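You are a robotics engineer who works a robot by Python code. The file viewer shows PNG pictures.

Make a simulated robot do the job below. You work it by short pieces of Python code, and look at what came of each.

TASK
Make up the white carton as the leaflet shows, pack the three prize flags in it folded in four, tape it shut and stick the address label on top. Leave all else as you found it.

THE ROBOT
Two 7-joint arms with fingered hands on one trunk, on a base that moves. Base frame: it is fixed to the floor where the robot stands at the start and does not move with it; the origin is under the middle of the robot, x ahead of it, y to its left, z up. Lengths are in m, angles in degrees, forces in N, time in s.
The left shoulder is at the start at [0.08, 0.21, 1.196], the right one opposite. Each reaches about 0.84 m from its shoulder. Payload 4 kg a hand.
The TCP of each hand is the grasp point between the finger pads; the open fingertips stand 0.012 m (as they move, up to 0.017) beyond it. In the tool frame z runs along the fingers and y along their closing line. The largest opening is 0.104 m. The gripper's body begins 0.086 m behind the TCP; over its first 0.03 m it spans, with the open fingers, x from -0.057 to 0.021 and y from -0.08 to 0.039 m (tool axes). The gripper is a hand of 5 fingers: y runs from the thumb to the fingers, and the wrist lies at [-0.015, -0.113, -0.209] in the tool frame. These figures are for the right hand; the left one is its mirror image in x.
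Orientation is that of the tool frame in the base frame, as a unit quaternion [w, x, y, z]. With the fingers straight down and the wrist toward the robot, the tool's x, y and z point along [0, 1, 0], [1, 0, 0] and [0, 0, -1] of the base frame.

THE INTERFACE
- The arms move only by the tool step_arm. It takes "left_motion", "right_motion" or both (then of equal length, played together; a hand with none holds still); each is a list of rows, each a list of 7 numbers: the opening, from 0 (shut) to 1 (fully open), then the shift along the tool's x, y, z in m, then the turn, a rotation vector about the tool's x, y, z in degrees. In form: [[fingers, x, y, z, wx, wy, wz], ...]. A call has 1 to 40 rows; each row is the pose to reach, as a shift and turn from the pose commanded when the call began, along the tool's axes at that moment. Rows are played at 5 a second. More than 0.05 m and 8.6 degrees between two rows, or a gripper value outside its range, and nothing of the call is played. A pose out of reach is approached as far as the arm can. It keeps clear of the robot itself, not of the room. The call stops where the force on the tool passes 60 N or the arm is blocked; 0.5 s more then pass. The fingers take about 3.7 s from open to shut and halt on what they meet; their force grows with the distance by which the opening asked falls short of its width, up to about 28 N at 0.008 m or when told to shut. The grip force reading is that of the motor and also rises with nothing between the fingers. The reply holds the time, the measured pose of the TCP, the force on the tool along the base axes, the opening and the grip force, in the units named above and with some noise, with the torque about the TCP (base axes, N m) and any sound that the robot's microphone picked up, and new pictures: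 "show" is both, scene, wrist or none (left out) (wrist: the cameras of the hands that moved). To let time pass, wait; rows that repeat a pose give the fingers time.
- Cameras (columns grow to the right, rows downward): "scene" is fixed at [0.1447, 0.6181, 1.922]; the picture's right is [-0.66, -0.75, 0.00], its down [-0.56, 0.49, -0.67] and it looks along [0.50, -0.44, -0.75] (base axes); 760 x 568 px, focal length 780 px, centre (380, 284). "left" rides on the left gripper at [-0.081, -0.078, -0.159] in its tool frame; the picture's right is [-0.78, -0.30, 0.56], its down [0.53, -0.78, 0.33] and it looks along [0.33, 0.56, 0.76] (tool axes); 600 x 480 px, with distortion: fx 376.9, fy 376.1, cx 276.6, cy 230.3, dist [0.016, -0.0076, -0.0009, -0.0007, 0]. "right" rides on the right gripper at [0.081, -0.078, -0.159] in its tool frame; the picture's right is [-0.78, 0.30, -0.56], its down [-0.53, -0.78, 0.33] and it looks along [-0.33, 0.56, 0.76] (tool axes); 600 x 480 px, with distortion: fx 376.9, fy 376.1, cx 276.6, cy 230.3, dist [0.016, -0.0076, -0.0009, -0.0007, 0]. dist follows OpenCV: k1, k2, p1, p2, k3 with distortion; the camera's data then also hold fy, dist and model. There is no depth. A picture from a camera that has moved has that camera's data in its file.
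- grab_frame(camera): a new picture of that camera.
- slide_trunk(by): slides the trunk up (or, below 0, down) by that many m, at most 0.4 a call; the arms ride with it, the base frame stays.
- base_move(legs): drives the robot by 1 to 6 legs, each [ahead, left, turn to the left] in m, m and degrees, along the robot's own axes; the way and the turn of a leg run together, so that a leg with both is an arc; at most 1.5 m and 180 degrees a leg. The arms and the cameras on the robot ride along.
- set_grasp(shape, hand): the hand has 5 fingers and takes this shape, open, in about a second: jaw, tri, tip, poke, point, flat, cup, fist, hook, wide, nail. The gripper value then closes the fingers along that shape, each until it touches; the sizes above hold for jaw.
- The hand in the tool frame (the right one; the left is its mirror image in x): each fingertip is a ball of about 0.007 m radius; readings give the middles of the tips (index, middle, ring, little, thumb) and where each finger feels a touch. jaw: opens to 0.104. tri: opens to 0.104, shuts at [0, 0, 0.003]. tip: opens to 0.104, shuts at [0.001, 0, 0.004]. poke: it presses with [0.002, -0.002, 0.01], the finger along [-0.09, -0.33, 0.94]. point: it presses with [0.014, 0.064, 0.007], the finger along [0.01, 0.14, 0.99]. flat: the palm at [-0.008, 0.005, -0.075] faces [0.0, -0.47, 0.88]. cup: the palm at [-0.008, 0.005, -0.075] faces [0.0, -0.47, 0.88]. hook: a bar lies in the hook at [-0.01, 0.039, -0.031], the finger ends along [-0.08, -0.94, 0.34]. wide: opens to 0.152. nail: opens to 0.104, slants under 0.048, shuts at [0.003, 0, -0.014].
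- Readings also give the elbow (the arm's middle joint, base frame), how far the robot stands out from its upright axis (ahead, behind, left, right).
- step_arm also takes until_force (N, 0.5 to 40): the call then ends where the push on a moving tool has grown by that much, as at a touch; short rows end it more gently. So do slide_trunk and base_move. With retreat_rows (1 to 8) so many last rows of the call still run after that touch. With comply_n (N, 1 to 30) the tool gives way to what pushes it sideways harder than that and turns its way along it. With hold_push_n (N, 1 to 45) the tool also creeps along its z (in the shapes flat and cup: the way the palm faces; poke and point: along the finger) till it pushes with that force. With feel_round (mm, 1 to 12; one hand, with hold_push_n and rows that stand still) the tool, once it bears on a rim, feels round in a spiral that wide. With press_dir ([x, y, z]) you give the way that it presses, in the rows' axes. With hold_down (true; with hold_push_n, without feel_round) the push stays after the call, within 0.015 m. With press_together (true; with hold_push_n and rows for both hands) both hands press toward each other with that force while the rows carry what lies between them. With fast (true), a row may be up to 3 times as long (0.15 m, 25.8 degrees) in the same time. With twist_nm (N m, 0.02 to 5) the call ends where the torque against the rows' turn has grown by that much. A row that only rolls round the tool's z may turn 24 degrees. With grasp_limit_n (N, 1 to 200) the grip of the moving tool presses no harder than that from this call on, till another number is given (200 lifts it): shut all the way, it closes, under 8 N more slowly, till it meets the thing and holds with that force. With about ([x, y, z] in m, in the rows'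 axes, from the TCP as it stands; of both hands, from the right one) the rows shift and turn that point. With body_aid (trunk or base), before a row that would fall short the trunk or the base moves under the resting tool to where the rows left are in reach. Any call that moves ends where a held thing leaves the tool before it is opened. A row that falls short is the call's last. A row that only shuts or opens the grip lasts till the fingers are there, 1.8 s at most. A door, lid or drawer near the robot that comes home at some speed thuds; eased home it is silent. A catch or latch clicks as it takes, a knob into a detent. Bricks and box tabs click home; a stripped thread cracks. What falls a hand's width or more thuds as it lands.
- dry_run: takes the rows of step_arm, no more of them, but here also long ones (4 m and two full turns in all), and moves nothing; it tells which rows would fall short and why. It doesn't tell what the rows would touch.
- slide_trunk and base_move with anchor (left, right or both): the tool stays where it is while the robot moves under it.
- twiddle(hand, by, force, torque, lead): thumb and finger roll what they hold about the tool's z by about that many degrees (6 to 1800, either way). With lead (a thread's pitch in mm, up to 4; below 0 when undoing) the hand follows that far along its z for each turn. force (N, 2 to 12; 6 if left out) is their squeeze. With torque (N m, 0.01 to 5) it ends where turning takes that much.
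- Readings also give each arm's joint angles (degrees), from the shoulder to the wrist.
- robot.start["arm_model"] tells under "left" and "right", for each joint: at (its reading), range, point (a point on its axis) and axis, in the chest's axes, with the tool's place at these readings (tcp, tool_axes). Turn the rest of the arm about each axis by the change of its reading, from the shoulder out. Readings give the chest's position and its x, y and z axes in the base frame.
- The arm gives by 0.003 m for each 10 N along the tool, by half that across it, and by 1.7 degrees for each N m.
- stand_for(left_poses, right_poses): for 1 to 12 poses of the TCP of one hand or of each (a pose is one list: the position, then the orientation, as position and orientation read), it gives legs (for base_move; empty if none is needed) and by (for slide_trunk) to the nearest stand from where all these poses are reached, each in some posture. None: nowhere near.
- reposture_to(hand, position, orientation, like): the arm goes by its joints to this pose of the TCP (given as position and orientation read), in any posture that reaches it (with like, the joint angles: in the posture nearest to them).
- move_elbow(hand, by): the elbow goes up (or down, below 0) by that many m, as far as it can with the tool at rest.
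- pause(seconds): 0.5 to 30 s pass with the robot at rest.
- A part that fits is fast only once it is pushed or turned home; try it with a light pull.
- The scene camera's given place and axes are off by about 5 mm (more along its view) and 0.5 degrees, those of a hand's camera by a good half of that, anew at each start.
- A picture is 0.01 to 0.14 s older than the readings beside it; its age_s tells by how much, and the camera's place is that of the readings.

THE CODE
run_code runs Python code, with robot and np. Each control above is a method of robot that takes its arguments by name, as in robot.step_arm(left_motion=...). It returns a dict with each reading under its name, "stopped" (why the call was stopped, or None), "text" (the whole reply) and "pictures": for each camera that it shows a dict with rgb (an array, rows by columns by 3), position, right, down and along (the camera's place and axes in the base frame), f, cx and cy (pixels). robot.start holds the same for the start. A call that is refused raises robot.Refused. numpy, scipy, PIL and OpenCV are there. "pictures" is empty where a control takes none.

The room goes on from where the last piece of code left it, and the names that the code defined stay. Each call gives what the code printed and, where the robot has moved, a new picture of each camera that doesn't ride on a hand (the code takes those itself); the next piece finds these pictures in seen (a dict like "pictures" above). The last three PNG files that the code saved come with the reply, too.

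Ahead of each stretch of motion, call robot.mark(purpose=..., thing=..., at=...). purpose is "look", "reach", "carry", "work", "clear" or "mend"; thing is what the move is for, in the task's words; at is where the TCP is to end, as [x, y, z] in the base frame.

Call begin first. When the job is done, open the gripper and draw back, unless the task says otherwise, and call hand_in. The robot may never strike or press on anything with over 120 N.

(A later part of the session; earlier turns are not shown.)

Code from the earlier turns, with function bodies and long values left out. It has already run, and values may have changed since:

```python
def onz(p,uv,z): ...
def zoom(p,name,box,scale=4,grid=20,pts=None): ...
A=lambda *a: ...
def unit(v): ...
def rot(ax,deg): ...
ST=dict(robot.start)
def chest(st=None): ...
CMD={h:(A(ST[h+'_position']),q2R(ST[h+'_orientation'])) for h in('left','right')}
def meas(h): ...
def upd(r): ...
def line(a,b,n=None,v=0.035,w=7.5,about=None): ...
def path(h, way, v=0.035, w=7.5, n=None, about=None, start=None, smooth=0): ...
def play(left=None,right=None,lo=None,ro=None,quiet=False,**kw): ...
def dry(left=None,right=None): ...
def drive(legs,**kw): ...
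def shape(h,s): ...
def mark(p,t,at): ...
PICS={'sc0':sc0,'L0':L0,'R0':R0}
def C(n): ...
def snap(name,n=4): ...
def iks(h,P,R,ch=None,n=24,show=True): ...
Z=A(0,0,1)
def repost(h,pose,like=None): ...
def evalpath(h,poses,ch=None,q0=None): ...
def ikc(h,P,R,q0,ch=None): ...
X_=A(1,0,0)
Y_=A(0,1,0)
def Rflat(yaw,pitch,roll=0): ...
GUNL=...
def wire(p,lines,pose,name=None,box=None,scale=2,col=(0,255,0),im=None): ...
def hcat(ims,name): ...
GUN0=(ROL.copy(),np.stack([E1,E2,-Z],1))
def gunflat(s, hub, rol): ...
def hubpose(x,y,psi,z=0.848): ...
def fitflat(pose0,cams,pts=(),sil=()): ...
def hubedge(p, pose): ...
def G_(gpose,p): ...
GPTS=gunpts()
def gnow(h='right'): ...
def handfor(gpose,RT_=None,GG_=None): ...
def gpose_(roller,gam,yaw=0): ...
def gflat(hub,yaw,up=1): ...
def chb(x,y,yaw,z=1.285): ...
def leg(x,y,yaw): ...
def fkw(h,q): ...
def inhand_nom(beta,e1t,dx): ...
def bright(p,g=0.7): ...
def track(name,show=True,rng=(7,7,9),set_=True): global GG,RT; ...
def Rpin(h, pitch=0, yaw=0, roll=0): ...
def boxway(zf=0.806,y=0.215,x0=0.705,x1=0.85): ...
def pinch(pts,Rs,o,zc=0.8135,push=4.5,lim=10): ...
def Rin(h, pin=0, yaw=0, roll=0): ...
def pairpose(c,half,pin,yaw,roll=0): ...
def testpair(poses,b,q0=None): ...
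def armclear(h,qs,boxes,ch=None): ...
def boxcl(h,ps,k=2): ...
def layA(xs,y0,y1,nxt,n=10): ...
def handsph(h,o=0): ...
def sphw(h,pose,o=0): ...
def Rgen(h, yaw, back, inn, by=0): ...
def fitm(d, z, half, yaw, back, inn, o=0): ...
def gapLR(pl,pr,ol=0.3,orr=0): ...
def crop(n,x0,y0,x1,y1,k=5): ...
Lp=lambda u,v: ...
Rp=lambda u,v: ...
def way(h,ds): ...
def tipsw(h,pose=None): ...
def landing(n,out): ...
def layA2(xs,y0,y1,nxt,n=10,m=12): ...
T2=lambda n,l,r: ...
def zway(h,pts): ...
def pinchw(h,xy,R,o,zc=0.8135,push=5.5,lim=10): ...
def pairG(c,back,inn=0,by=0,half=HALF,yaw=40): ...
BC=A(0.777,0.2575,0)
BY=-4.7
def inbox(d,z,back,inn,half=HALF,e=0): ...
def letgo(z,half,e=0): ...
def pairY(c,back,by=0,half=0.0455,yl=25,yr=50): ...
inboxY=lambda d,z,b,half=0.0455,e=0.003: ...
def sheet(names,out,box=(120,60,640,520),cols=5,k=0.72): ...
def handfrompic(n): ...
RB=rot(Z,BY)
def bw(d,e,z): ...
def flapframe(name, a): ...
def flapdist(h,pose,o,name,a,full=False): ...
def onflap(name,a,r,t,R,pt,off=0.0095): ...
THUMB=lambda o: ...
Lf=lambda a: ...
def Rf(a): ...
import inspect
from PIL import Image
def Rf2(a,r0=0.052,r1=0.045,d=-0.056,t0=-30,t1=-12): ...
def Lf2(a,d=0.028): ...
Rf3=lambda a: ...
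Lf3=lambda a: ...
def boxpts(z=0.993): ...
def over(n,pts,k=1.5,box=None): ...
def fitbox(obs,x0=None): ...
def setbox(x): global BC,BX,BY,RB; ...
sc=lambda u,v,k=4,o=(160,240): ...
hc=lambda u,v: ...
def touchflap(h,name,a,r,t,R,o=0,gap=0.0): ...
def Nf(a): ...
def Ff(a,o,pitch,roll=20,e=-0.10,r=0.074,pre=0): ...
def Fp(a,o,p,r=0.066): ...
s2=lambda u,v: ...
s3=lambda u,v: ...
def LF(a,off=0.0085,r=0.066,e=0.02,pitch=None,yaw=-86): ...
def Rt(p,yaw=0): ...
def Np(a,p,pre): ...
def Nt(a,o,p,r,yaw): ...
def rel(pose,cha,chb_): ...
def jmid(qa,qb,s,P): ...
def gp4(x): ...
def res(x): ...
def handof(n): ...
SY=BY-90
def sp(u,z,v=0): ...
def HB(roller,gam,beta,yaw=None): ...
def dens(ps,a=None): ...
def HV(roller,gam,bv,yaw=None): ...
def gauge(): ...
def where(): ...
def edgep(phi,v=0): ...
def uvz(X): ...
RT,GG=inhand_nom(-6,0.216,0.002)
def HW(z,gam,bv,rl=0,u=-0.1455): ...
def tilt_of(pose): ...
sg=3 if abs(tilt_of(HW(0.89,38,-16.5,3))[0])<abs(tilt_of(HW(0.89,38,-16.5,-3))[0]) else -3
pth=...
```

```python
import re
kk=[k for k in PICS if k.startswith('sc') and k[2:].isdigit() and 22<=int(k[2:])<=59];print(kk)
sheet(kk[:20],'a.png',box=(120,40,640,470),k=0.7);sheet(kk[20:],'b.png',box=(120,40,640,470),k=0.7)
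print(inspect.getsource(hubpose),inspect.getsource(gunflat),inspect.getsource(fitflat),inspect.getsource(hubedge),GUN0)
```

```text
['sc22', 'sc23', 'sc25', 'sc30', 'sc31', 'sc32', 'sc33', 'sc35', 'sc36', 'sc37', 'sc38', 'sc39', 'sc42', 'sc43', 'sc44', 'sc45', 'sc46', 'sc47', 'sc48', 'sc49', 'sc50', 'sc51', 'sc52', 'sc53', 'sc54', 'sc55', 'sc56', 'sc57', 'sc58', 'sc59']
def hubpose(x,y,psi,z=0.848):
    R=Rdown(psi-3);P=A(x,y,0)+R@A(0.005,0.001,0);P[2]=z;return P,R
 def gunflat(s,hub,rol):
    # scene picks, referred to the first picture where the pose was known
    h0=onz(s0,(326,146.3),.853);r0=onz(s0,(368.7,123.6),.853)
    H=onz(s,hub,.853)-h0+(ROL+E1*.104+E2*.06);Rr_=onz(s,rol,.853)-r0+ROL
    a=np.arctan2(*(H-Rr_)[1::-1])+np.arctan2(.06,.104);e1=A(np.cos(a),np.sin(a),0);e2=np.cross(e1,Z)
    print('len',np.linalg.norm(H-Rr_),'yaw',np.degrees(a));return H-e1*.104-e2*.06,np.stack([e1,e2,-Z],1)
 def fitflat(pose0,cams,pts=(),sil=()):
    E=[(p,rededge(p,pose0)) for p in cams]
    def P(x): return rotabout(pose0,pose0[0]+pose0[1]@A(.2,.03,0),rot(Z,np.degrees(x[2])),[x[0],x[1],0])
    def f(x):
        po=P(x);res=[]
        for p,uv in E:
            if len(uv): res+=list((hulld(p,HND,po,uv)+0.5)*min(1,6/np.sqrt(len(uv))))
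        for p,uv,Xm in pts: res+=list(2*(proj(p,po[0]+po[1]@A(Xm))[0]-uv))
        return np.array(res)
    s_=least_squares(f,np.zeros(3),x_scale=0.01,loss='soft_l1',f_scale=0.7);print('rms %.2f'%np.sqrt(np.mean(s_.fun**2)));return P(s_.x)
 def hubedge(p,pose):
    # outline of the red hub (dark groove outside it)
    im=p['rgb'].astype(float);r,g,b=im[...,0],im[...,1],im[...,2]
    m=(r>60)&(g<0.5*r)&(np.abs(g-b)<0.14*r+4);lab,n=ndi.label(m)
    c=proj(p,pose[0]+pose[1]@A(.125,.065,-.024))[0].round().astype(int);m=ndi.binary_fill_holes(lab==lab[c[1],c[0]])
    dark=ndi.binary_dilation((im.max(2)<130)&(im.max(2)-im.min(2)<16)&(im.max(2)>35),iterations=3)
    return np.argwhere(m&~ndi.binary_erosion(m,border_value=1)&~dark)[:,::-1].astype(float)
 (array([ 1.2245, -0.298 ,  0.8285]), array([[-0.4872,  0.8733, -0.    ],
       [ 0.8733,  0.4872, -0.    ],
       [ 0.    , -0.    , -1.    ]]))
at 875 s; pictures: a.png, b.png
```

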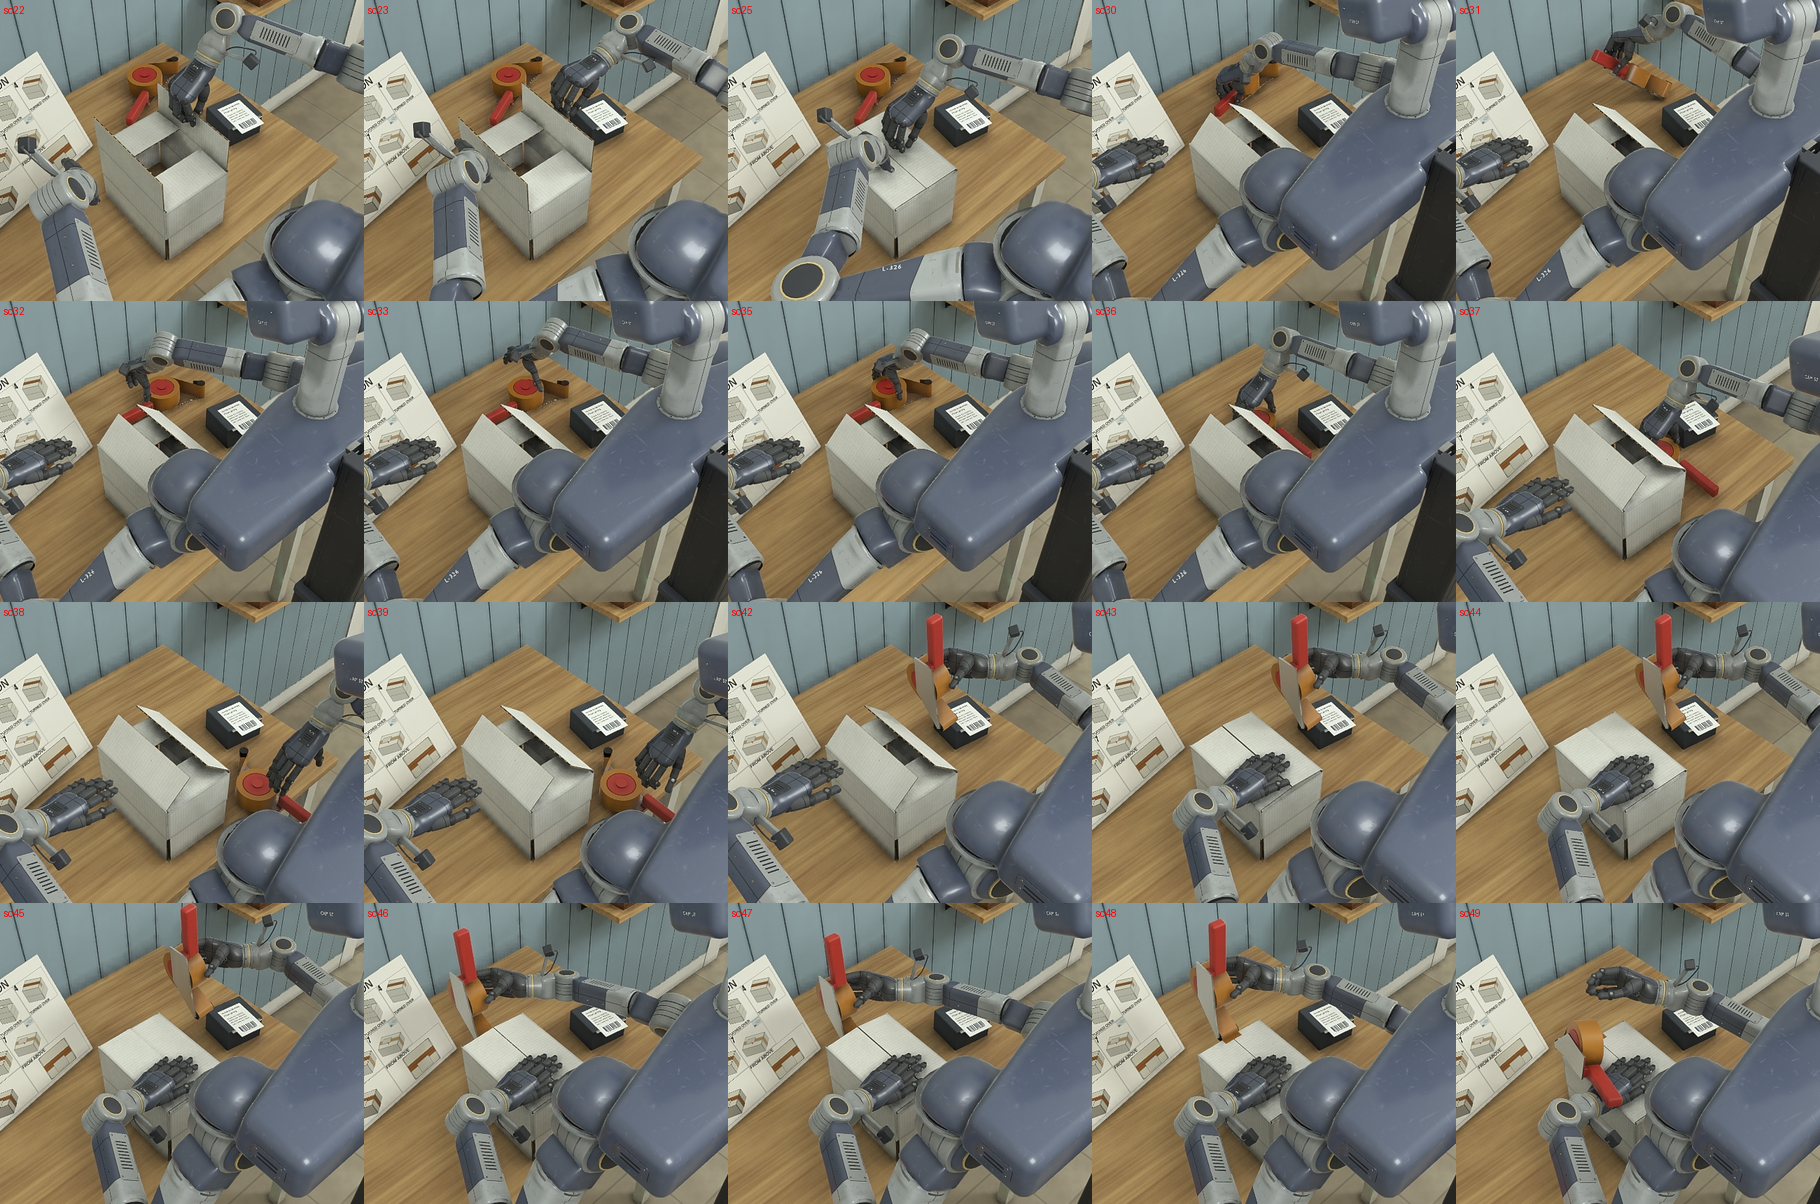

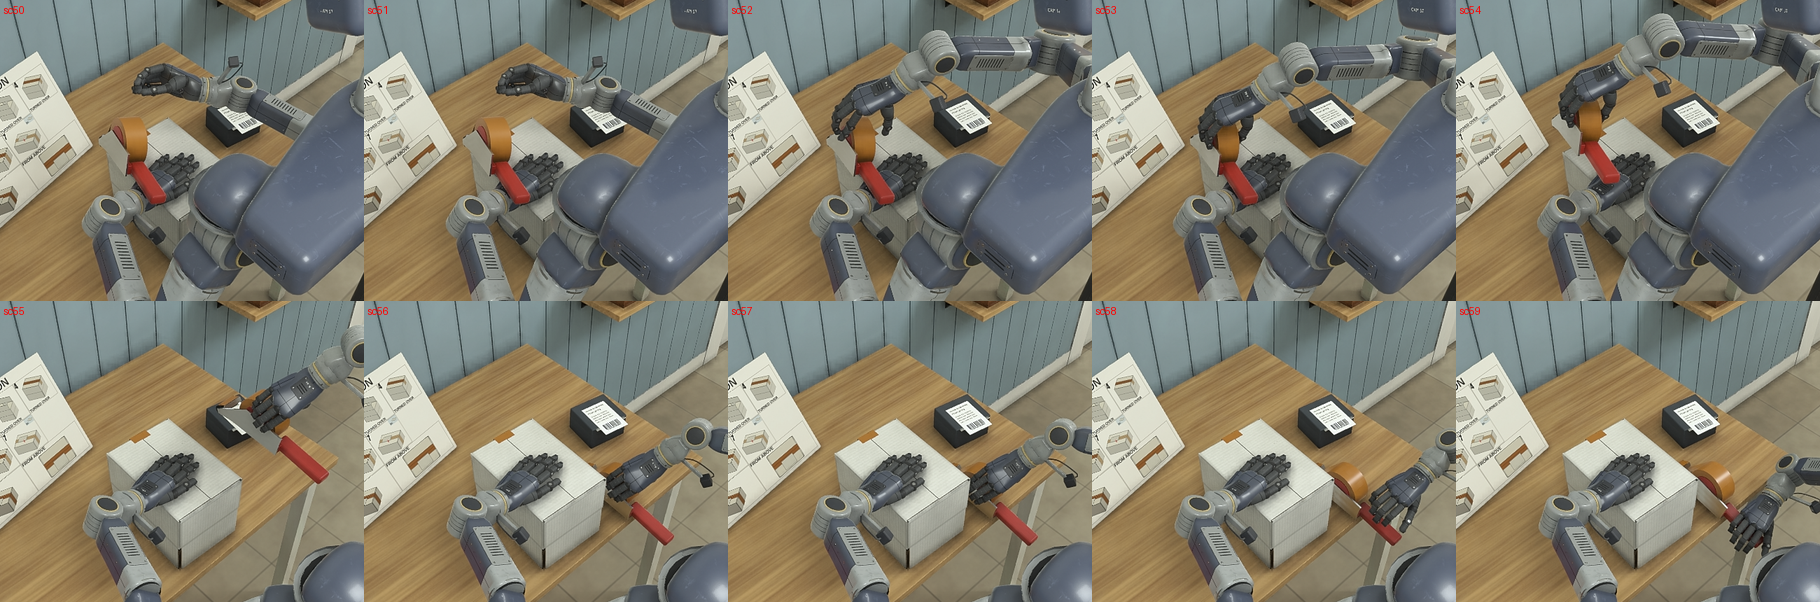

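```python
for n in('R35','R36','R37'):
    if n in PICS: P,R=handof(n);print(n,P,np.degrees(np.arctan2(R[1,1],R[0,1])),R[:,2])
print('leg',onz(C('sc229'),(513,470),0.0))
RTa,GGa=inhand_nom(0,0,0);RTa,GGa=RT.copy(),GG.copy()
GL=gflat((0.715,-0.10),-30,-1);GL=(GL[0]+A(0,0,0.001),GL[1]);print(GL[0],handfor(GL)[0])
G1=gpose_(sp(-0.172,0.875,-0.005),50,SY);G2=gpose_((0.63,-0.005,0.895),38,-16);G2b=gpose_((0.70,-0.12,0.885),24,-24)
G2b=(G2b[0],rot(G2b[1][:,0],18)@G2b[1])
G3=(GL[0]+A(-0.005,0.003,0.03),GL[1])
pth=path('right',[handfor(g) for g in(G1,G2,G2b,G3)],v=0.03,w=7,smooth=0.8,about=RT)
def gclear(p):
    g=(p[0]+p[1]@RT,p[1]@GG);X=g[0]+GPTS@g[1].T;L=(X-BC)@RB;L[:,2]-=0.853
    dbox=np.linalg.norm(np.maximum(np.abs(L)-A(0.092,0.133,0.055),0),axis=1).min()
    W,rr=sphw('right',p,0.2);dt=(np.linalg.norm(np.maximum(np.c_[0.622-W[:,0],np.abs(W[:,2]-0.78)-0.02],0),axis=1)-rr).min()
    return g[0].round(3),'low %.3f box %.3f hand-table %.3f tilt %.0f'%(X[:,2].min(),dbox,dt,np.degrees(np.arcsin(g[1][2,2])))
mm,ee,els,qs=evalpath('right',pth+[handfor(GL)])
for p,q in zip(pth+[handfor(GL)],qs): print(*gclear(p),q.round())
print(mm,ee)
dry(None,pth+[handfor(GL)])
```

```text
R35 [ 1.1518 -0.1782  0.8529] -3.0089350727071618 [ 0.0027  0.0013 -1.    ]
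R36 [ 1.0286 -0.0994  0.854 ] 89.91709275294498 [ 0.0124 -0.0025 -0.9999]
R37 [ 0.8661 -0.0995  0.8544] 89.8518674767408 [ 0.0043 -0.0038 -1.    ]
leg [ 0.6711 -0.3301  0.    ]
[ 0.7751 -0.204   0.8285] [ 0.6041 -0.0578  0.8288]
[0.639 0.117 0.873] low 0.862 box 0.003 hand-table 0.263 tilt -0 [  82.   -7. -113.  124.  -35.  -40.   24.]
[0.627 0.095 0.879] low 0.867 box 0.011 hand-table 0.271 tilt -0 [  84.    8. -119.  127.  -43.  -42.   43.]
[0.628 0.061 0.884] low 0.873 box 0.005 hand-table 0.272 tilt -0 [  86.   18. -121.  126.  -51.  -41.   59.]
[0.629 0.026 0.89 ] low 0.878 box 0.004 hand-table 0.273 tilt -0 [  88.   26. -123.  125.  -59.  -41.   74.]
[ 0.637 -0.011  0.893] low 0.881 box 0.010 hand-table 0.267 tilt -1 [  87.   32. -122.  121.  -70.  -41.   90.]
[ 0.656 -0.048  0.891] low 0.877 box 0.039 hand-table 0.249 tilt -6 [  84.   37. -120.  113.  -83.  -41.  105.]
[ 0.677 -0.082  0.888] low 0.872 box 0.063 hand-table 0.228 tilt -11 [  78.   41. -118.  104.  -94.  -45.  117.]
[ 0.697 -0.113  0.887] low 0.869 box 0.081 hand-table 0.206 tilt -16 [  72.   44. -116.   95. -103.  -51.  127.]
[ 0.706 -0.127  0.883] low 0.862 box 0.083 hand-table 0.191 tilt -23 [  68.   46. -116.   90. -107.  -53.  128.]
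[ 0.712 -0.134  0.88 ] low 0.858 box 0.078 hand-table 0.179 tilt -29 [  66.   47. -116.   86. -110.  -54.  127.]
[ 0.719 -0.142  0.878] low 0.854 box 0.071 hand-table 0.166 tilt -36 [  63.   49. -117.   82. -113.  -55.  126.]
[ 0.725 -0.149  0.875] low 0.850 box 0.061 hand-table 0.153 tilt -43 [  60.   50. -117.   78. -116.  -56.  125.]
[ 0.732 -0.157  0.873] low 0.846 box 0.050 hand-table 0.139 tilt -50 [  58.   51. -118.   74. -119.  -56.  124.]
[ 0.738 -0.164  0.871] low 0.842 box 0.041 hand-table 0.126 tilt -56 [  55.   53. -119.   70. -122.  -57.  123.]
[ 0.744 -0.172  0.868] low 0.839 box 0.034 hand-table 0.112 tilt -63 [  53.   54. -119.   65. -124.  -58.  122.]
[ 0.751 -0.179  0.866] low 0.836 box 0.037 hand-table 0.098 tilt -70 [  50.   54. -120.   61. -127.  -59.  120.]
[ 0.757 -0.186  0.863] low 0.833 box 0.042 hand-table 0.083 tilt -77 [  48.   55. -121.   56. -129.  -60.  119.]
[ 0.764 -0.194  0.861] low 0.831 box 0.049 hand-table 0.067 tilt -83 [  45.   56. -122.   50. -131.  -60.  118.]
[ 0.77  -0.201  0.858] low 0.830 box 0.058 hand-table 0.049 tilt -90 [  42.   56. -123.   45. -134.  -61.  117.]
[ 0.775 -0.204  0.828] low 0.799 box 0.060 hand-table 0.019 tilt -90 [  36.   52. -121.   33. -133.  -67.  119.]
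19.171170796164688 1.9106120941400747e-05
every row is in reach
right fingertips at the last pose, as now bent (base frame): [[0.609, -0.051, 0.823], [0.609, -0.048, 0.841], [0.601, -0.053, 0.857], [0.589, -0.049, 0.87], [0.6, -0.08, 0.827]]
at 875 s; pictures: scene
```

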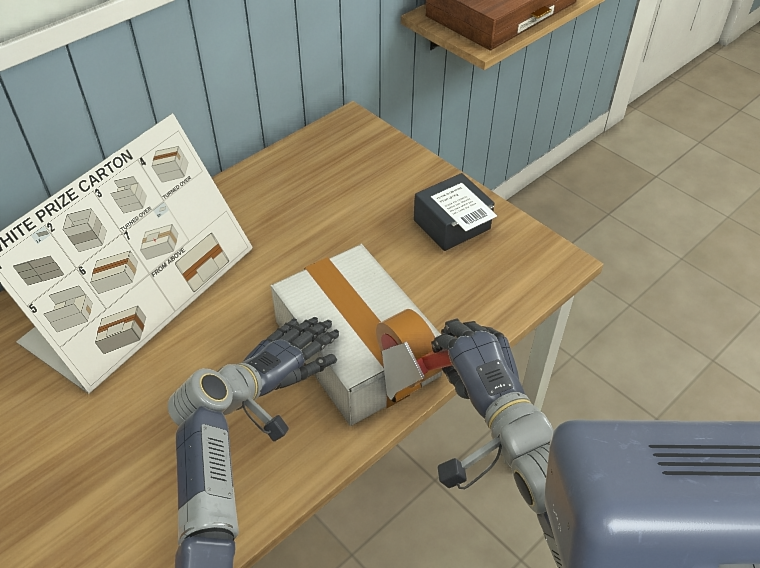

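```python
G1=gpose_(sp(-0.185,0.877,-0.003),48,SY);G2=gpose_((0.607,-0.015,0.895),36,-16);G2b=gpose_((0.695,-0.125,0.885),24,-24)
G2b=(G2b[0],rot(G2b[1][:,0],18)@G2b[1])
pth=path('right',[handfor(g) for g in(G1,G2,G2b,G3)],v=0.03,w=7,smooth=0.6,about=RT)
print([gclear(p)[1][10:19] for p in pth])
c0=chest();LH=(c0[0]+c0[1]@A(0.47,0.16,-0.16),c0[1]@Rflat(-52,15))
cl=CMD['left'];pL=[cl,cl]+path('left',[(cl[0]+A(0,0.005,0.06),cl[1]),LH],v=0.03,smooth=0.8)
mm,ee,els,qs=evalpath('left',pL);print(LH[0],qs[-1].round(),els[-1],mm)
pL=pL+[pL[-1]]*(len(pth)-len(pL));dry(pL,pth)
mark('carry','tape gun',handfor(GL)[0])
r=play(pL,pth,1.0,0.0)
snap('R230');snap('sc230');snap('L230');track('R230',rng=(4,9,9))
hcat([wire(bright(C('R230'),0.8),GUNL,gnow(),box=(0,200,400,480),scale=2.4),wire(C('sc230'),GUNL,gnow(),box=(380,240,620,440),scale=3.3)],'a.png')
```

```text
['box 0.002', 'box 0.025', 'box 0.026', 'box 0.023', 'box 0.020', 'box 0.026', 'box 0.048', 'box 0.068', 'box 0.085', 'box 0.090', 'box 0.084', 'box 0.076', 'box 0.065', 'box 0.054', 'box 0.044', 'box 0.036', 'box 0.038', 'box 0.042', 'box 0.049', 'box 0.058']
[0.5987 0.312  1.0503] [ 54.  53. -51. 108.  75. -85. -18.] [0.4734 0.6558 1.02  ] 30.171169307229277
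every row is in reach
left fingertips at the last pose, as now bent (base frame): [[0.604, 0.221, 1.097], [0.629, 0.216, 1.095], [0.648, 0.23, 1.096], [0.666, 0.257, 1.104], [0.568, 0.26, 1.109]]
right fingertips at the last pose, as now bent (base frame): [[0.604, -0.048, 0.853], [0.604, -0.045, 0.871], [0.596, -0.05, 0.887], [0.584, -0.046, 0.9], [0.595, -0.077, 0.857]]
t 880.4 stopped: None
  l P [0.5995 0.3109 1.0504] err [ 0.8 -1.1  0.1] 0.1deg F [-0.7, -0.9, 0.4] T [0.17, -0.06, -0.06] open 0.096 gf 0.2 q [54, 53, -51, 109, 75, -84, -17]
  r P [ 0.598  -0.0538  0.858 ] err [-1.1  1.  -0.8] 0.2deg F [-2.6, -4.8, -1.5] T [-0.31, 0.36, 0.69] open 0.011 gf 28.1 q [43, 55, -122, 47, -134, -60, 115]
  | right_touch: [[0.0057, 0.0041, 0.0033], [-0.0116, 0.0079, 0.0031], -, -, [0.0011, -0.0161, 0.003]]
  | left joints allow a turn about the tool's z of: [170.0, -160.0]
  | right joints allow a turn about the tool's z of: [50.0, -80.0]
  | stops so far: 1, the hardest at 62 N
roller in tool [ 0.0384 -0.0715  0.2128] butt [-0.0144  0.0105 -0.0653] beta -10.1 skew -11.3 roll 8.5
score 0.78 roller [ 0.7862 -0.1798  0.8338] gam 6.6 yaw 77.0 tilt -83.2
at 880 s; pictures: scene, a.png
```

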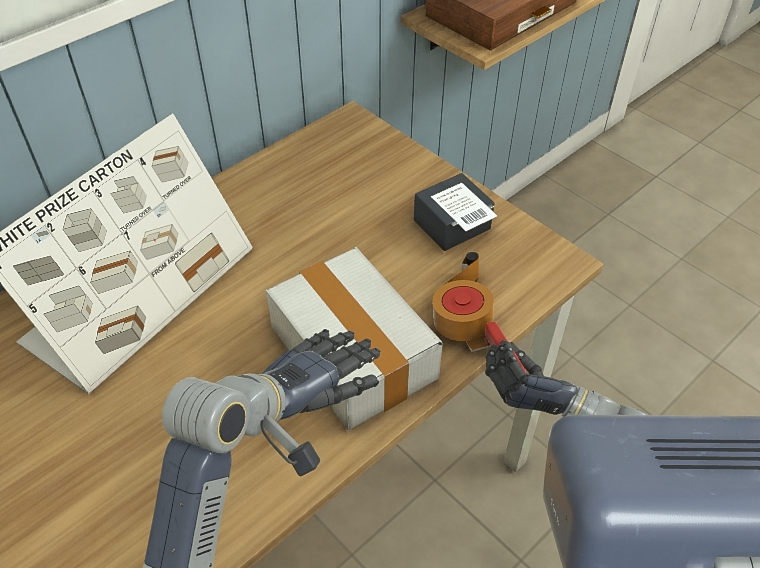

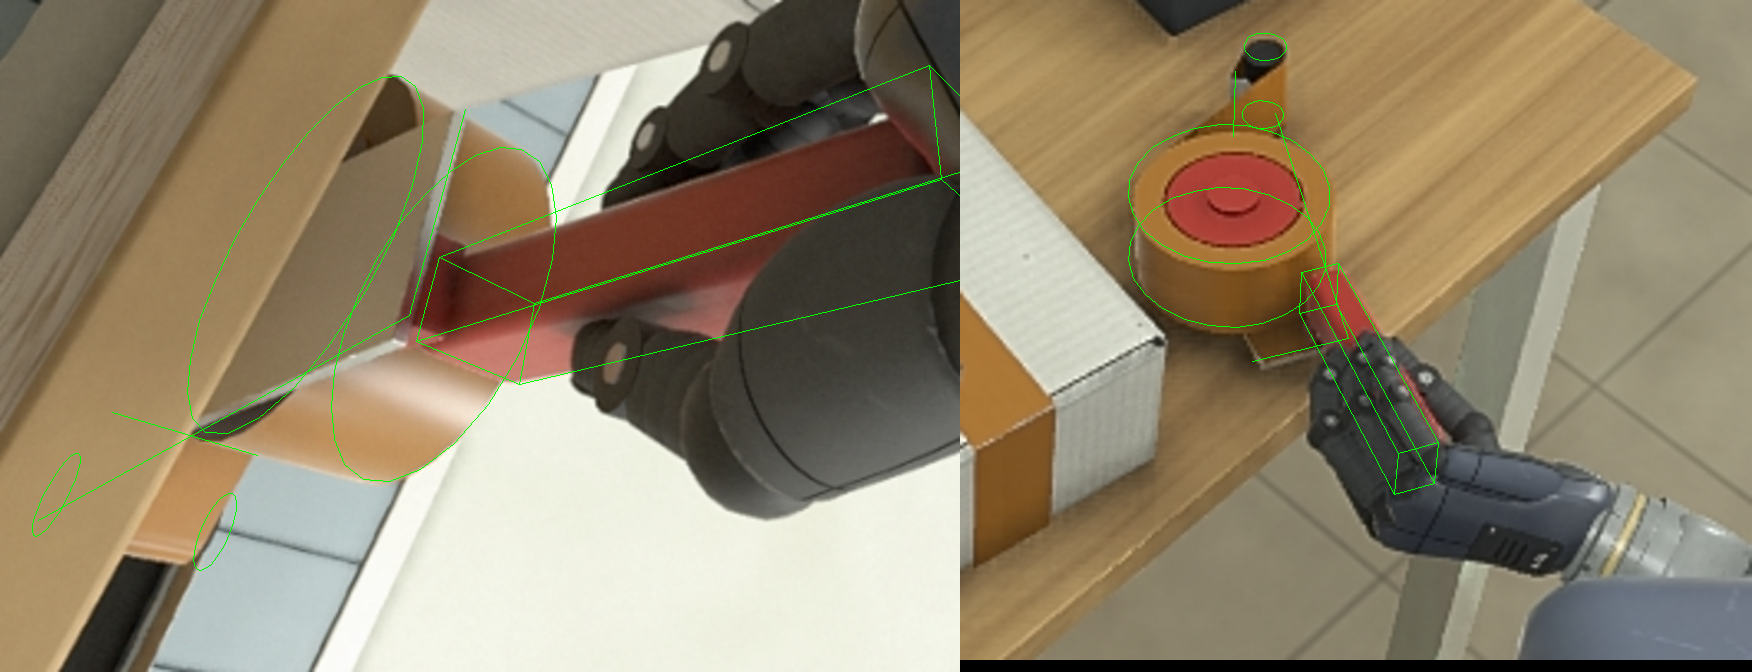

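```python
cr=CMD['right'];e1n=gnow()[1][:,0];e1n=unit(A(e1n[0],e1n[1],0));axh=np.cross(Z,e1n)
dn=(A(cr[0][0]+0.0,cr[0][1]-0.013,0.8295),cr[1])
r=play(None,line(cr,dn,n=4)+[dn],None,[0,0,0,0,0.45])
snap('R231');snap('sc231')
zoom(C('sc231'),'a.png',(400,230,600,430),4.5,20)
Image.fromarray(C('R231')['rgb']).resize((900,720)).save('b.png')
```

```text
t 882.6 stopped: None
  r P [ 0.5978 -0.0661  0.8294] err [-1.3  1.7 -0.1] 0.2deg F [-3.8, -3.6, 1.8] T [-0.42, 0.39, 0.48] open 0.0458 gf 0.0 q [38, 52, -122, 34, -134, -66, 119]
  | right joints allow a turn about the tool's z of: [20.0, -80.0]
  | stops so far: 1, the hardest at 62 N
at 883 s; pictures: scene, a.png, b.png
```

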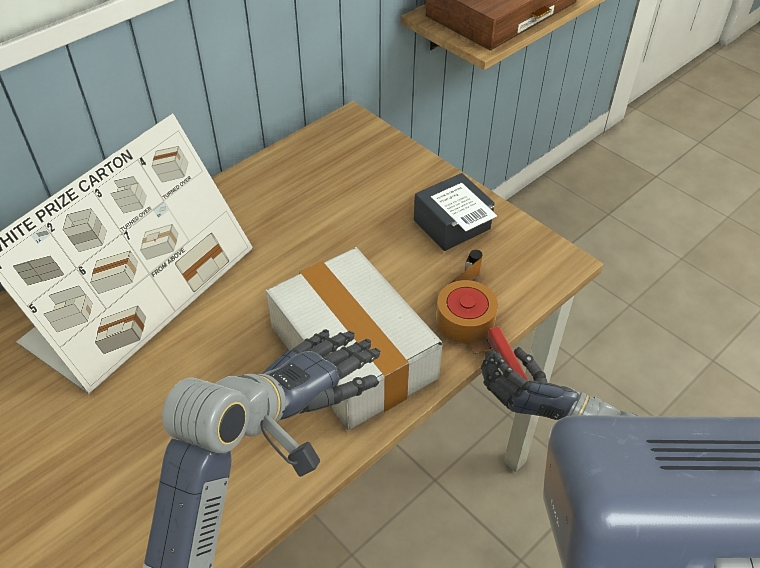

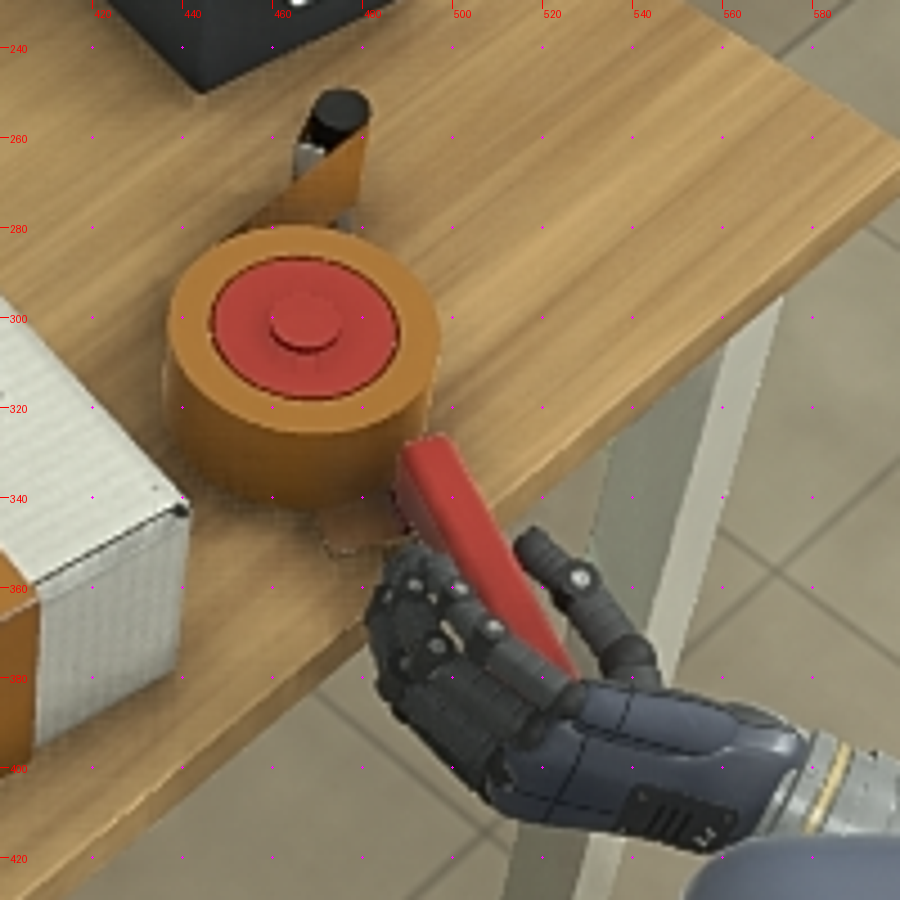

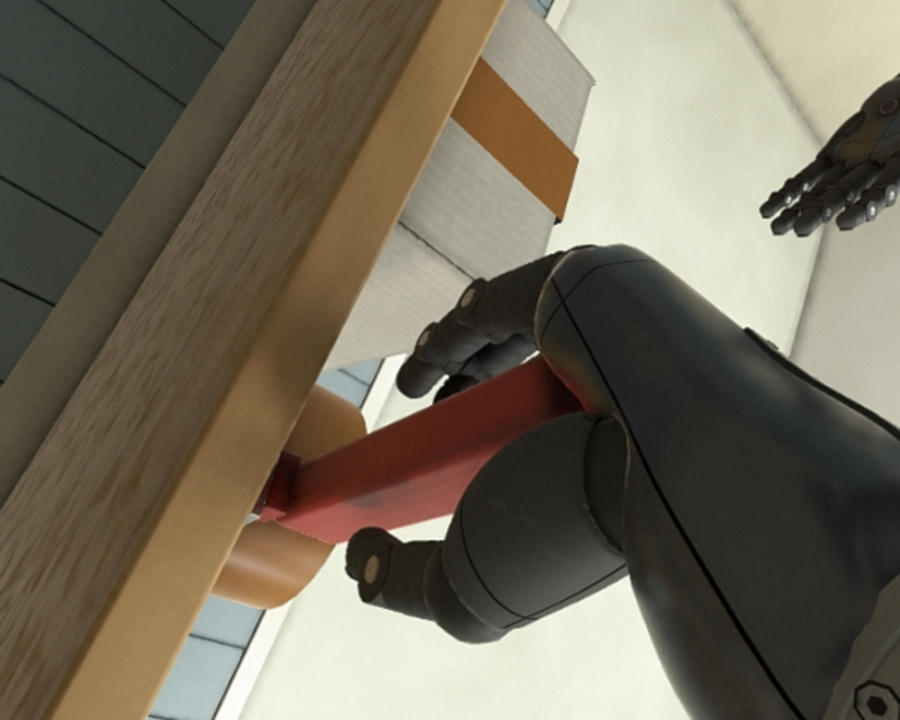

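```python
s4=lambda u,v:sc(u,v,4.5,(400,230))
GF=gunflat(C('sc231'),s4(304,328),s4(341,109));print(GF[0],G_(GF,(.104,.06,0)))
print('direct hub',onz(C('sc231'),s4(303,329),0.8525),'roller',onz(C('sc231'),s4(341,109),0.8545))
zoom(C('sc231'),'a.png',(250,230,470,440),4.5,20)
wire(C('sc231'),GUNL,GF,'b.png',box=(400,230,600,430),scale=4)
```

```text
len 0.12031107874715898 yaw 157.04524602574506
[ 0.7886 -0.1888  0.8285] [ 0.7162 -0.0929  0.8285]
direct hub [ 0.7148 -0.0921  0.8525] roller [ 0.7881 -0.1888  0.8545]
at 883 s; pictures: a.png, b.png
```

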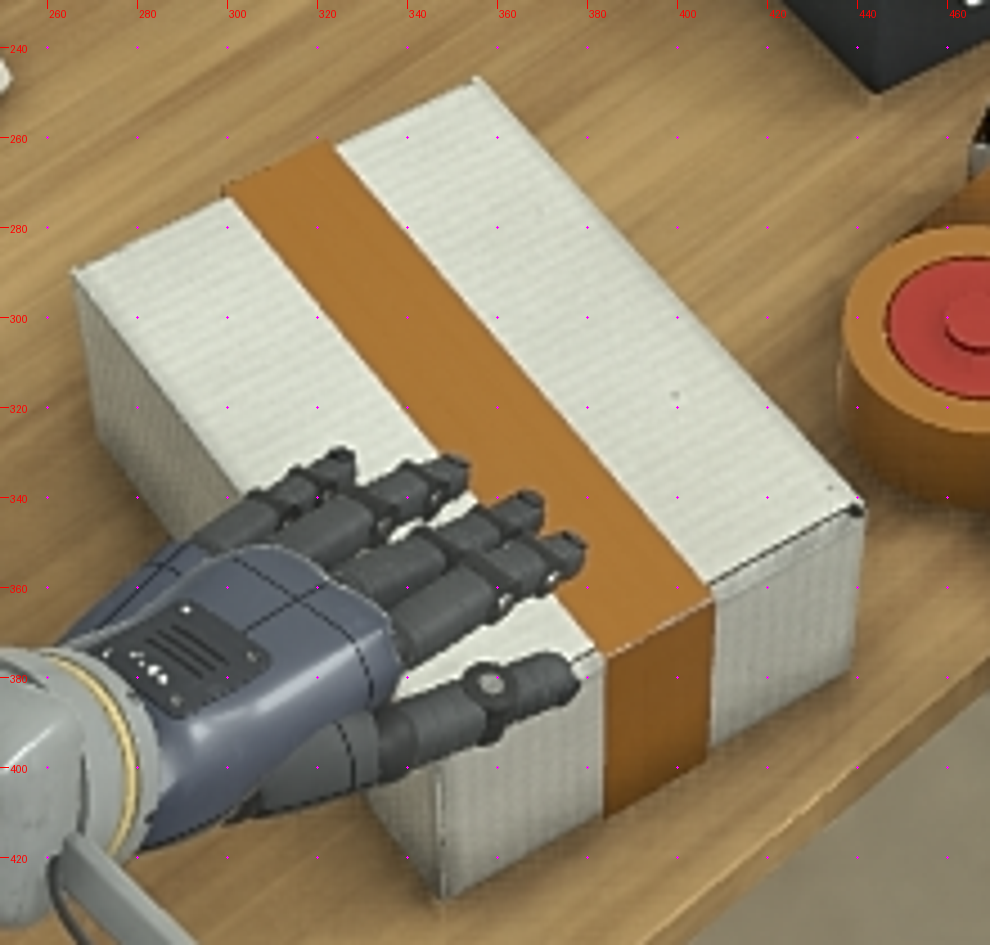

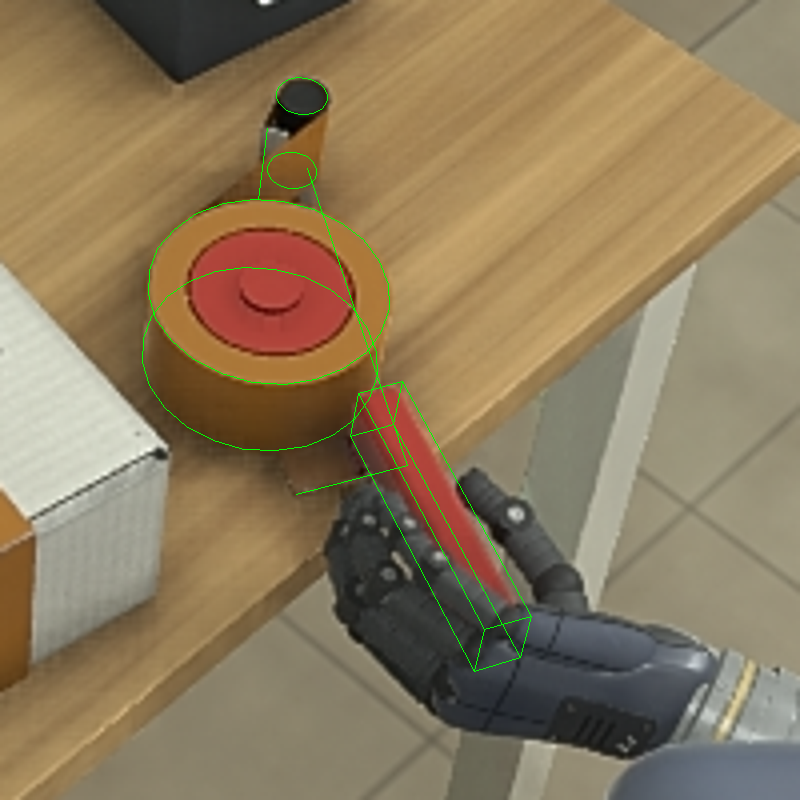

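```python
s5=lambda u,v:sc(u,v,4.5,(250,230))
x=fitbox([('sc231',s5(72,271),(0.0915,-0.131,0.904)),('sc231',s5(478,76),(-0.0915,-0.131,0.904)),('sc231',s5(863,508),(-0.0915,0.131,0.904)),('sc231',s5(850,668),(-0.0915,0.131,0.8)),('sc231',s5(445,899),(0.0915,0.131,0.8)),('sc231',s5(97,437),(0.0915,-0.131,0.8))])
setbox(x);SY=BY-90;US=rot(Z,SY)@X_;VS=rot(Z,SY)@Y_
HUB=A(0.7155,-0.0925,0)
for nm,p in(('hub',HUB),('disp FL',A(0.973,-0.204,0)),('disp NL',A(0.868,-0.191,0)),('label NL',A(0.8325,-0.2035,0)),('hub0',A(1.2255,-0.178,0))): print(nm,uvz(p))
def HG(hub,yaw,z=0.8465):
    R=Rpin('right',0,yaw);P=A(hub[0],hub[1],0)+R@A(0.006,0,0);P[2]=z;return P,R
S2=(0.16,0.10,8,1.17);S3=(0.475,0.055,8,1.17)
for S,ps in((S2,[HG(HUB,67,0.95),HG(HUB,67),HG(sp(-0.04,0,-0.185),81)]),(S3,[HG(sp(0.28,0,-0.185),81),HG((1.17,-0.16),75),HG((1.2255,-0.178),29),HG((1.2255,-0.178),29,0.93)])):
    ch=chb(*S);q=A(33,24,-43,92,67,-91,-66)
    for p in ps:
        q,e,a,el=ikc('right',*p,q,ch);print(S[0],p[0],q.round(),round(e,4),el.round(2))
```

```text
[ 0.7963  0.1075 82.8172] [ 0.  -1.6 -2.  -0.1  0.8 -0.4 -0.6  1.1  0.7  1.5  1.  -0.8]
hub [-0.0552 -0.2086  0.    ]
disp FL [ 0.2142 -0.287   0.    ]
disp NL [ 0.1084 -0.2872  0.    ]
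label NL [ 0.0748 -0.3041  0.    ]
hub0 [ 0.4615 -0.2296  0.    ]
0.16 [ 0.71   -0.0902  0.95  ] [  46.   53.  -38.   83.   68. -100.  -46.] 0.0 [ 0.44 -0.25  0.98]
0.16 [ 0.71   -0.0902  0.8465] [ 49.  42. -43.  79.  61. -91. -57.] 0.0 [ 0.4  -0.23  0.94]
0.16 [ 0.7276 -0.0701  0.8465] [ 42.  49. -44.  67.  68. -92. -69.] 0.0 [ 0.44 -0.23  0.96]
0.475 [ 1.0451 -0.1101  0.8465] [ 39.  48. -39.  67.  65. -94. -69.] 0.0 [ 0.76 -0.26  0.96]
0.475 [ 1.1642 -0.1584  0.8465] [ 25.  73. -34.  14.  70. -82. -89.] 0.0 [ 0.85 -0.23  1.07]
0.475 [ 1.2226 -0.1728  0.8465] [ 28.  65. -35.  31.  52. -61. -36.] 0.0 [ 0.83 -0.24  1.03]
0.475 [ 1.2226 -0.1728  0.93  ] [ 29.  71. -35.  37.  52. -70. -30.] 0.0 [ 0.84 -0.25  1.06]
at 883 s; pictures: none, as the robot has not moved
```

```python
S2=(0.165,0.10,12,1.21);ch2=chb(*S2);c0=chest()
cr=CMD['right'];e1n=GF[1][:,0]
o1=(cr[0]+e1n*0.018,cr[1]);o2=(cr[0]+e1n*0.025+A(0,0,0.065),cr[1]);o3=(cr[0]+e1n*0.04+A(0,-0.02,0.19),cr[1])
wd=path('right',[o1,o2,o3],v=0.035,smooth=0.4);mm,ee,els,qs=evalpath('right',wd);qa=qs[-1];print(len(wd),qa.round(),mm)
tv=rel(HG(HUB,67,1.0),ch2,c0);qb=ikc('right',*tv,A(46,53,-38,83,68,-100,-46))[0];print(tv[0],qb.round())
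def sweep(qa,qb):
    T=[fkw('right',qa+(qb-qa)*t) for t in np.linspace(0,1,11)];P=np.array([t[0] for t in T]);u=unit(P[-1]-P[0]);s=np.clip((P-P[0])@u,0,np.linalg.norm(P[-1]-P[0]))
    print('dev',np.linalg.norm(P-P[0]-np.outer(s,u),axis=1).max().round(3));print(P.round(2).T)
sweep(qa,qb)
for o in iks('right',*o3,n=30,show=True): pass
```

```text
6 [  62.   76. -119.   81. -134.  -45.  120.] 23.522392676242674
[ 0.4085 -0.1057  0.999 ] [  56.   55.  -42.   87.   72. -100.  -43.]
dev 0.285
[[ 0.56  0.57  0.55  0.5   0.45  0.41  0.39  0.38  0.39  0.4   0.41]
 [-0.07 -0.13 -0.2  -0.27 -0.33 -0.36 -0.35 -0.3  -0.24 -0.17 -0.11]
 [ 1.02  1.11  1.18  1.19  1.17  1.11  1.05  1.    0.97  0.97  1.  ]]
r [  50.   91. -140.   81. -104.  -61.  109.] elbow [ 0.14 -0.13  1.23] margin 7
r [ 69.  42. -79.  81. 143. -41. 172.] elbow [ 0.04 -0.03  0.98] margin 0
r [ 66.  36. -70.  81. -48.  45.  -2.] elbow [ 0.05 -0.01  0.96] margin 41
r [ 54.  26. -46.  81. -67.  55.   7.] elbow [0.09 0.04 0.94] margin 53
r [ 40.  22. -25.  81. -77.  62.   9.] elbow [0.11 0.07 0.93] margin 53
r [  31.   21.  -13.   81.   99.  -65. -170.] elbow [0.13 0.08 0.92] margin 2
r [ 25.  21.  -4.  81. -84.  67.  10.] elbow [0.14 0.09 0.92] margin 48
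r [  20.   21.    2.   81.   94.  -69. -170.] elbow [0.14 0.1  0.92] margin 2
r [ 13.  21.  12.  81. -89.  72.  10.] elbow [0.15 0.11 0.92] margin 43
r [   8.   21.   19.   81.   89.  -74. -170.] elbow [0.16 0.11 0.92] margin 2
r [ -6.  24.  38.  81. -98.  80.  10.] elbow [0.19 0.13 0.93] margin 35
r [ -11.   26.   46.   81.   79.  -82. -171.] elbow [0.2  0.14 0.94] margin 1
r [ -23.   67.  109.   81.   21. -115.  162.] elbow [0.36 0.16 1.1 ] margin 0
r [ -25.   57.   98.   81.   37. -110.  172.] elbow [0.34 0.17 1.05] margin 0
at 883 s; pictures: none, as the robot has not moved
```

```python
qm=A(56,42,-46,86,68,-22,-45);sweep(qa,qm);pm=fkw('right',qm)
J=[fkw('right',qa+(qm-qa)*t) for t in np.linspace(0,1,11)]
print('gap to left',min(gapLR(meas('left'),p,1,0.45) for p in J),'low',min((lambda W:(W[0][:,2]-W[1]).min())(sphw('right',p,0.45)) for p in J))
mark('clear','tape gun',o3[0])
r=play(None,wd,None,0.6)
mark('reach','tape gun',HG(HUB,67)[0])
r=repost('right',pm,qm)
```

```text
dev 0.076
[[ 0.56  0.58  0.58  0.57  0.56  0.55  0.55  0.56  0.56  0.56  0.55]
 [-0.07 -0.13 -0.18 -0.23 -0.26 -0.27 -0.27 -0.25 -0.23 -0.22 -0.23]
 [ 1.02  1.07  1.1   1.1   1.08  1.06  1.04  1.03  1.04  1.07  1.1 ]]
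gap to left 0.271 low 0.8896567262709388
t 884.4 stopped: None
  r P [ 0.5613 -0.0718  1.0191] err [-1.   0.4 -0.4] 0.3deg F [-3.5, -4.9, 1.1] T [-0.12, 0.47, 0.54] open 0.0609 gf 0.0 q [62, 77, -120, 81, -130, -45, 117]
  | right joints allow a turn about the tool's z of: [120.0, -100.0]
  | stops so far: 1, the hardest at 62 N
t 887.5 stopped: None
  r P [ 0.5531 -0.226   1.1048] err [ 0.1 -0.1 -0.1] 0.2deg F [-1.7, -3.2, -2.3] T [-0.3, -0.26, 0.32] open 0.0609 gf 0.0 q [69, 64, -81, 86, -21, -4, 72]
  | stops so far: 1, the hardest at 62 N
at 888 s; pictures: scene
```

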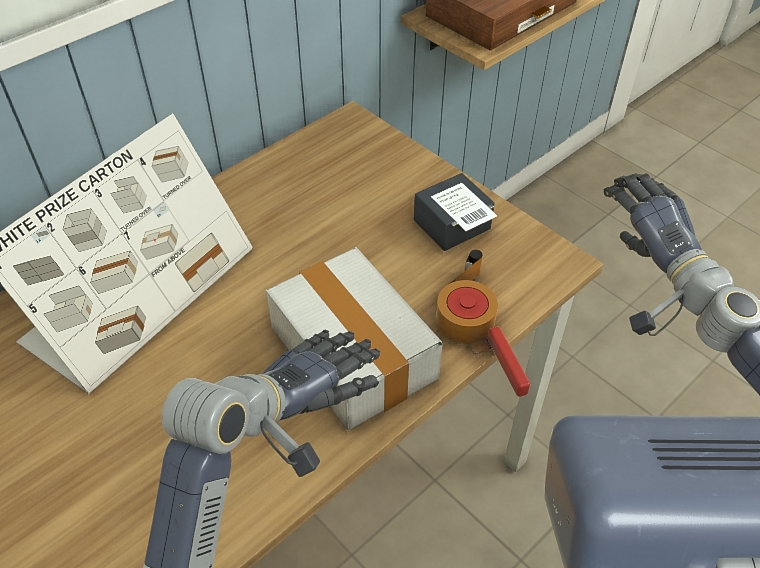

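```python
r=drive([leg(*S2[:3])])
shape('right','wide')
hv=HG(HUB,67,0.905)
pth=path('right',[HG(HUB+A(0.01,-0.005,0),67,0.96),hv],v=0.035,w=7.5,smooth=0.8)
mm,ee,els,qs=evalpath('right',pth);print(len(pth),qs.round()[::2],mm)
if qs[-1][5]<0 and mm>10:
    r=play(None,pth,None,0.92)
    snap('R232');snap('sc232');print(ST['right_fingertips'])
    hcat([wire(C('R232'),GUNL,GF,scale=1.5),wire(C('sc232'),GUNL,GF,box=(380,180,620,420),scale=3)],'a.png')
```

```text
t 890.2 stopped: None
  l P [0.5918 0.3507 1.0502] err [0. 0. 0.] 0.0deg F [-0.2, -1.3, -0.9] T [0.18, -0.1, 0.12] open 0.096 gf 0.0 q [55, 53, -51, 109, 75, -84, -17]
  r P [ 0.8946 -0.0963  1.1041] err [0. 0. 0.] 0.0deg F [-1.2, -3.4, -0.3] T [-0.27, 0.12, 0.33] open 0.0609 gf 0.1 q [69, 64, -81, 86, -22, -4, 72]
  | stops so far: 1, the hardest at 62 N
[0.1631, 0.0998, 11.7] [0.1665, 0.0978, 1.211]
right wide [[0.0062, 0.0805, -0.0129], [-0.0112, 0.0798, -0.0105], [-0.0287, 0.0821, -0.0155], [-0.0451, 0.0741, -0.0341], [-0.0014, -0.082, -0.0136]] None
12 [[  73.   73.  -89.   88.  -17.   -3.   76.]
 [  75.   88. -101.   90.  -11.    4.   84.]
 [  74.   99. -110.   89.   -9.   14.   90.]
 [  70.  106. -116.   87.  -13.   24.   98.]
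 [  66.  108. -119.   85.  -22.   35.  106.]
 [  63.  104. -121.   83.  -30.   40.  110.]] 16.347807154952307
at 891 s; pictures: scene
```

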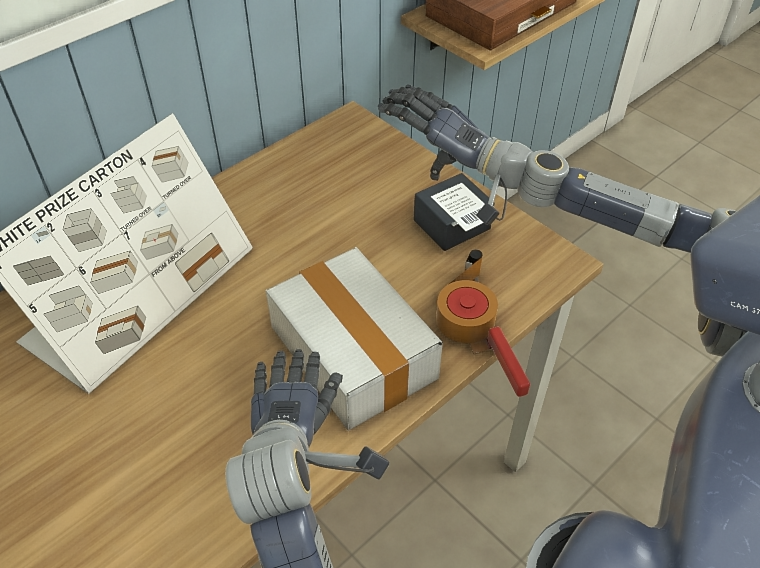

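```python
qa=A(ST['right_joint angles']);h1=HG(HUB+A(0.005,-0.005,0),67,0.975)
qb=ikc('right',*h1,A(48,58,-45,83,64,-98,-42))[0];print(qb.round());sweep(qa,qb)
r=repost('right',h1,qb)
pth=line(h1,hv,n=3);mm,ee,els,qs=evalpath('right',pth);print(qs.round(),mm)
if qs[-1][5]<0 and mm>8:
    r=play(None,pth,None,0.92)
    snap('R232');snap('sc232');print(ST['right_fingertips'])
    hcat([wire(C('R232'),GUNL,GF,scale=1.5),wire(C('sc232'),GUNL,GF,box=(380,180,620,420),scale=3)],'a.png')
```

```text
[ 57.  53. -46.  84.  72. -97. -47.]
dev 0.118
[[ 0.89  0.91  0.91  0.91  0.9   0.88  0.86  0.82  0.79  0.75  0.72]
 [-0.09 -0.13 -0.16 -0.19 -0.2  -0.2  -0.19 -0.17 -0.14 -0.12 -0.1 ]
 [ 1.11  1.11  1.11  1.09  1.06  1.03  1.    0.98  0.97  0.97  0.97]]
t 894.1 stopped: None
  r P [ 0.7144 -0.0954  0.9751] err [-0.6 -0.2  0.1] 0.2deg F [1.1, -0.9, 0.2] T [0.03, 0.14, 0.08] open 0.1517 gf 0.0 q [55, 52, -43, 85, 70, -98, -46]
  | stops so far: 1, the hardest at 62 N
[[ 58.  50. -47.  84.  70. -94. -49.]
 [ 59.  48. -50.  84.  69. -92. -51.]
 [ 60.  45. -51.  83.  67. -90. -53.]] 20.560550463093236
t 895.1 stopped: None
  r P [ 0.7094 -0.0903  0.905 ] err [-0.6 -0.1  0. ] 0.2deg F [-1.4, 0.1, 2.4] T [-0.3, -0.07, 0.02] open 0.1418 gf 6.5 q [57, 43, -46, 84, 64, -92, -53]
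  | right joints allow a turn about the tool's z of: [130.0, -130.0]
  | stops so far: 1, the hardest at 62 N
[[0.0064, 0.0731, -0.0079], [-0.011, 0.0759, -0.0079], [-0.0284, 0.0775, -0.0111], [-0.0434, 0.0739, -0.0332], [-0.0003, -0.0728, -0.0071]]
at 895 s; pictures: scene, a.png
```

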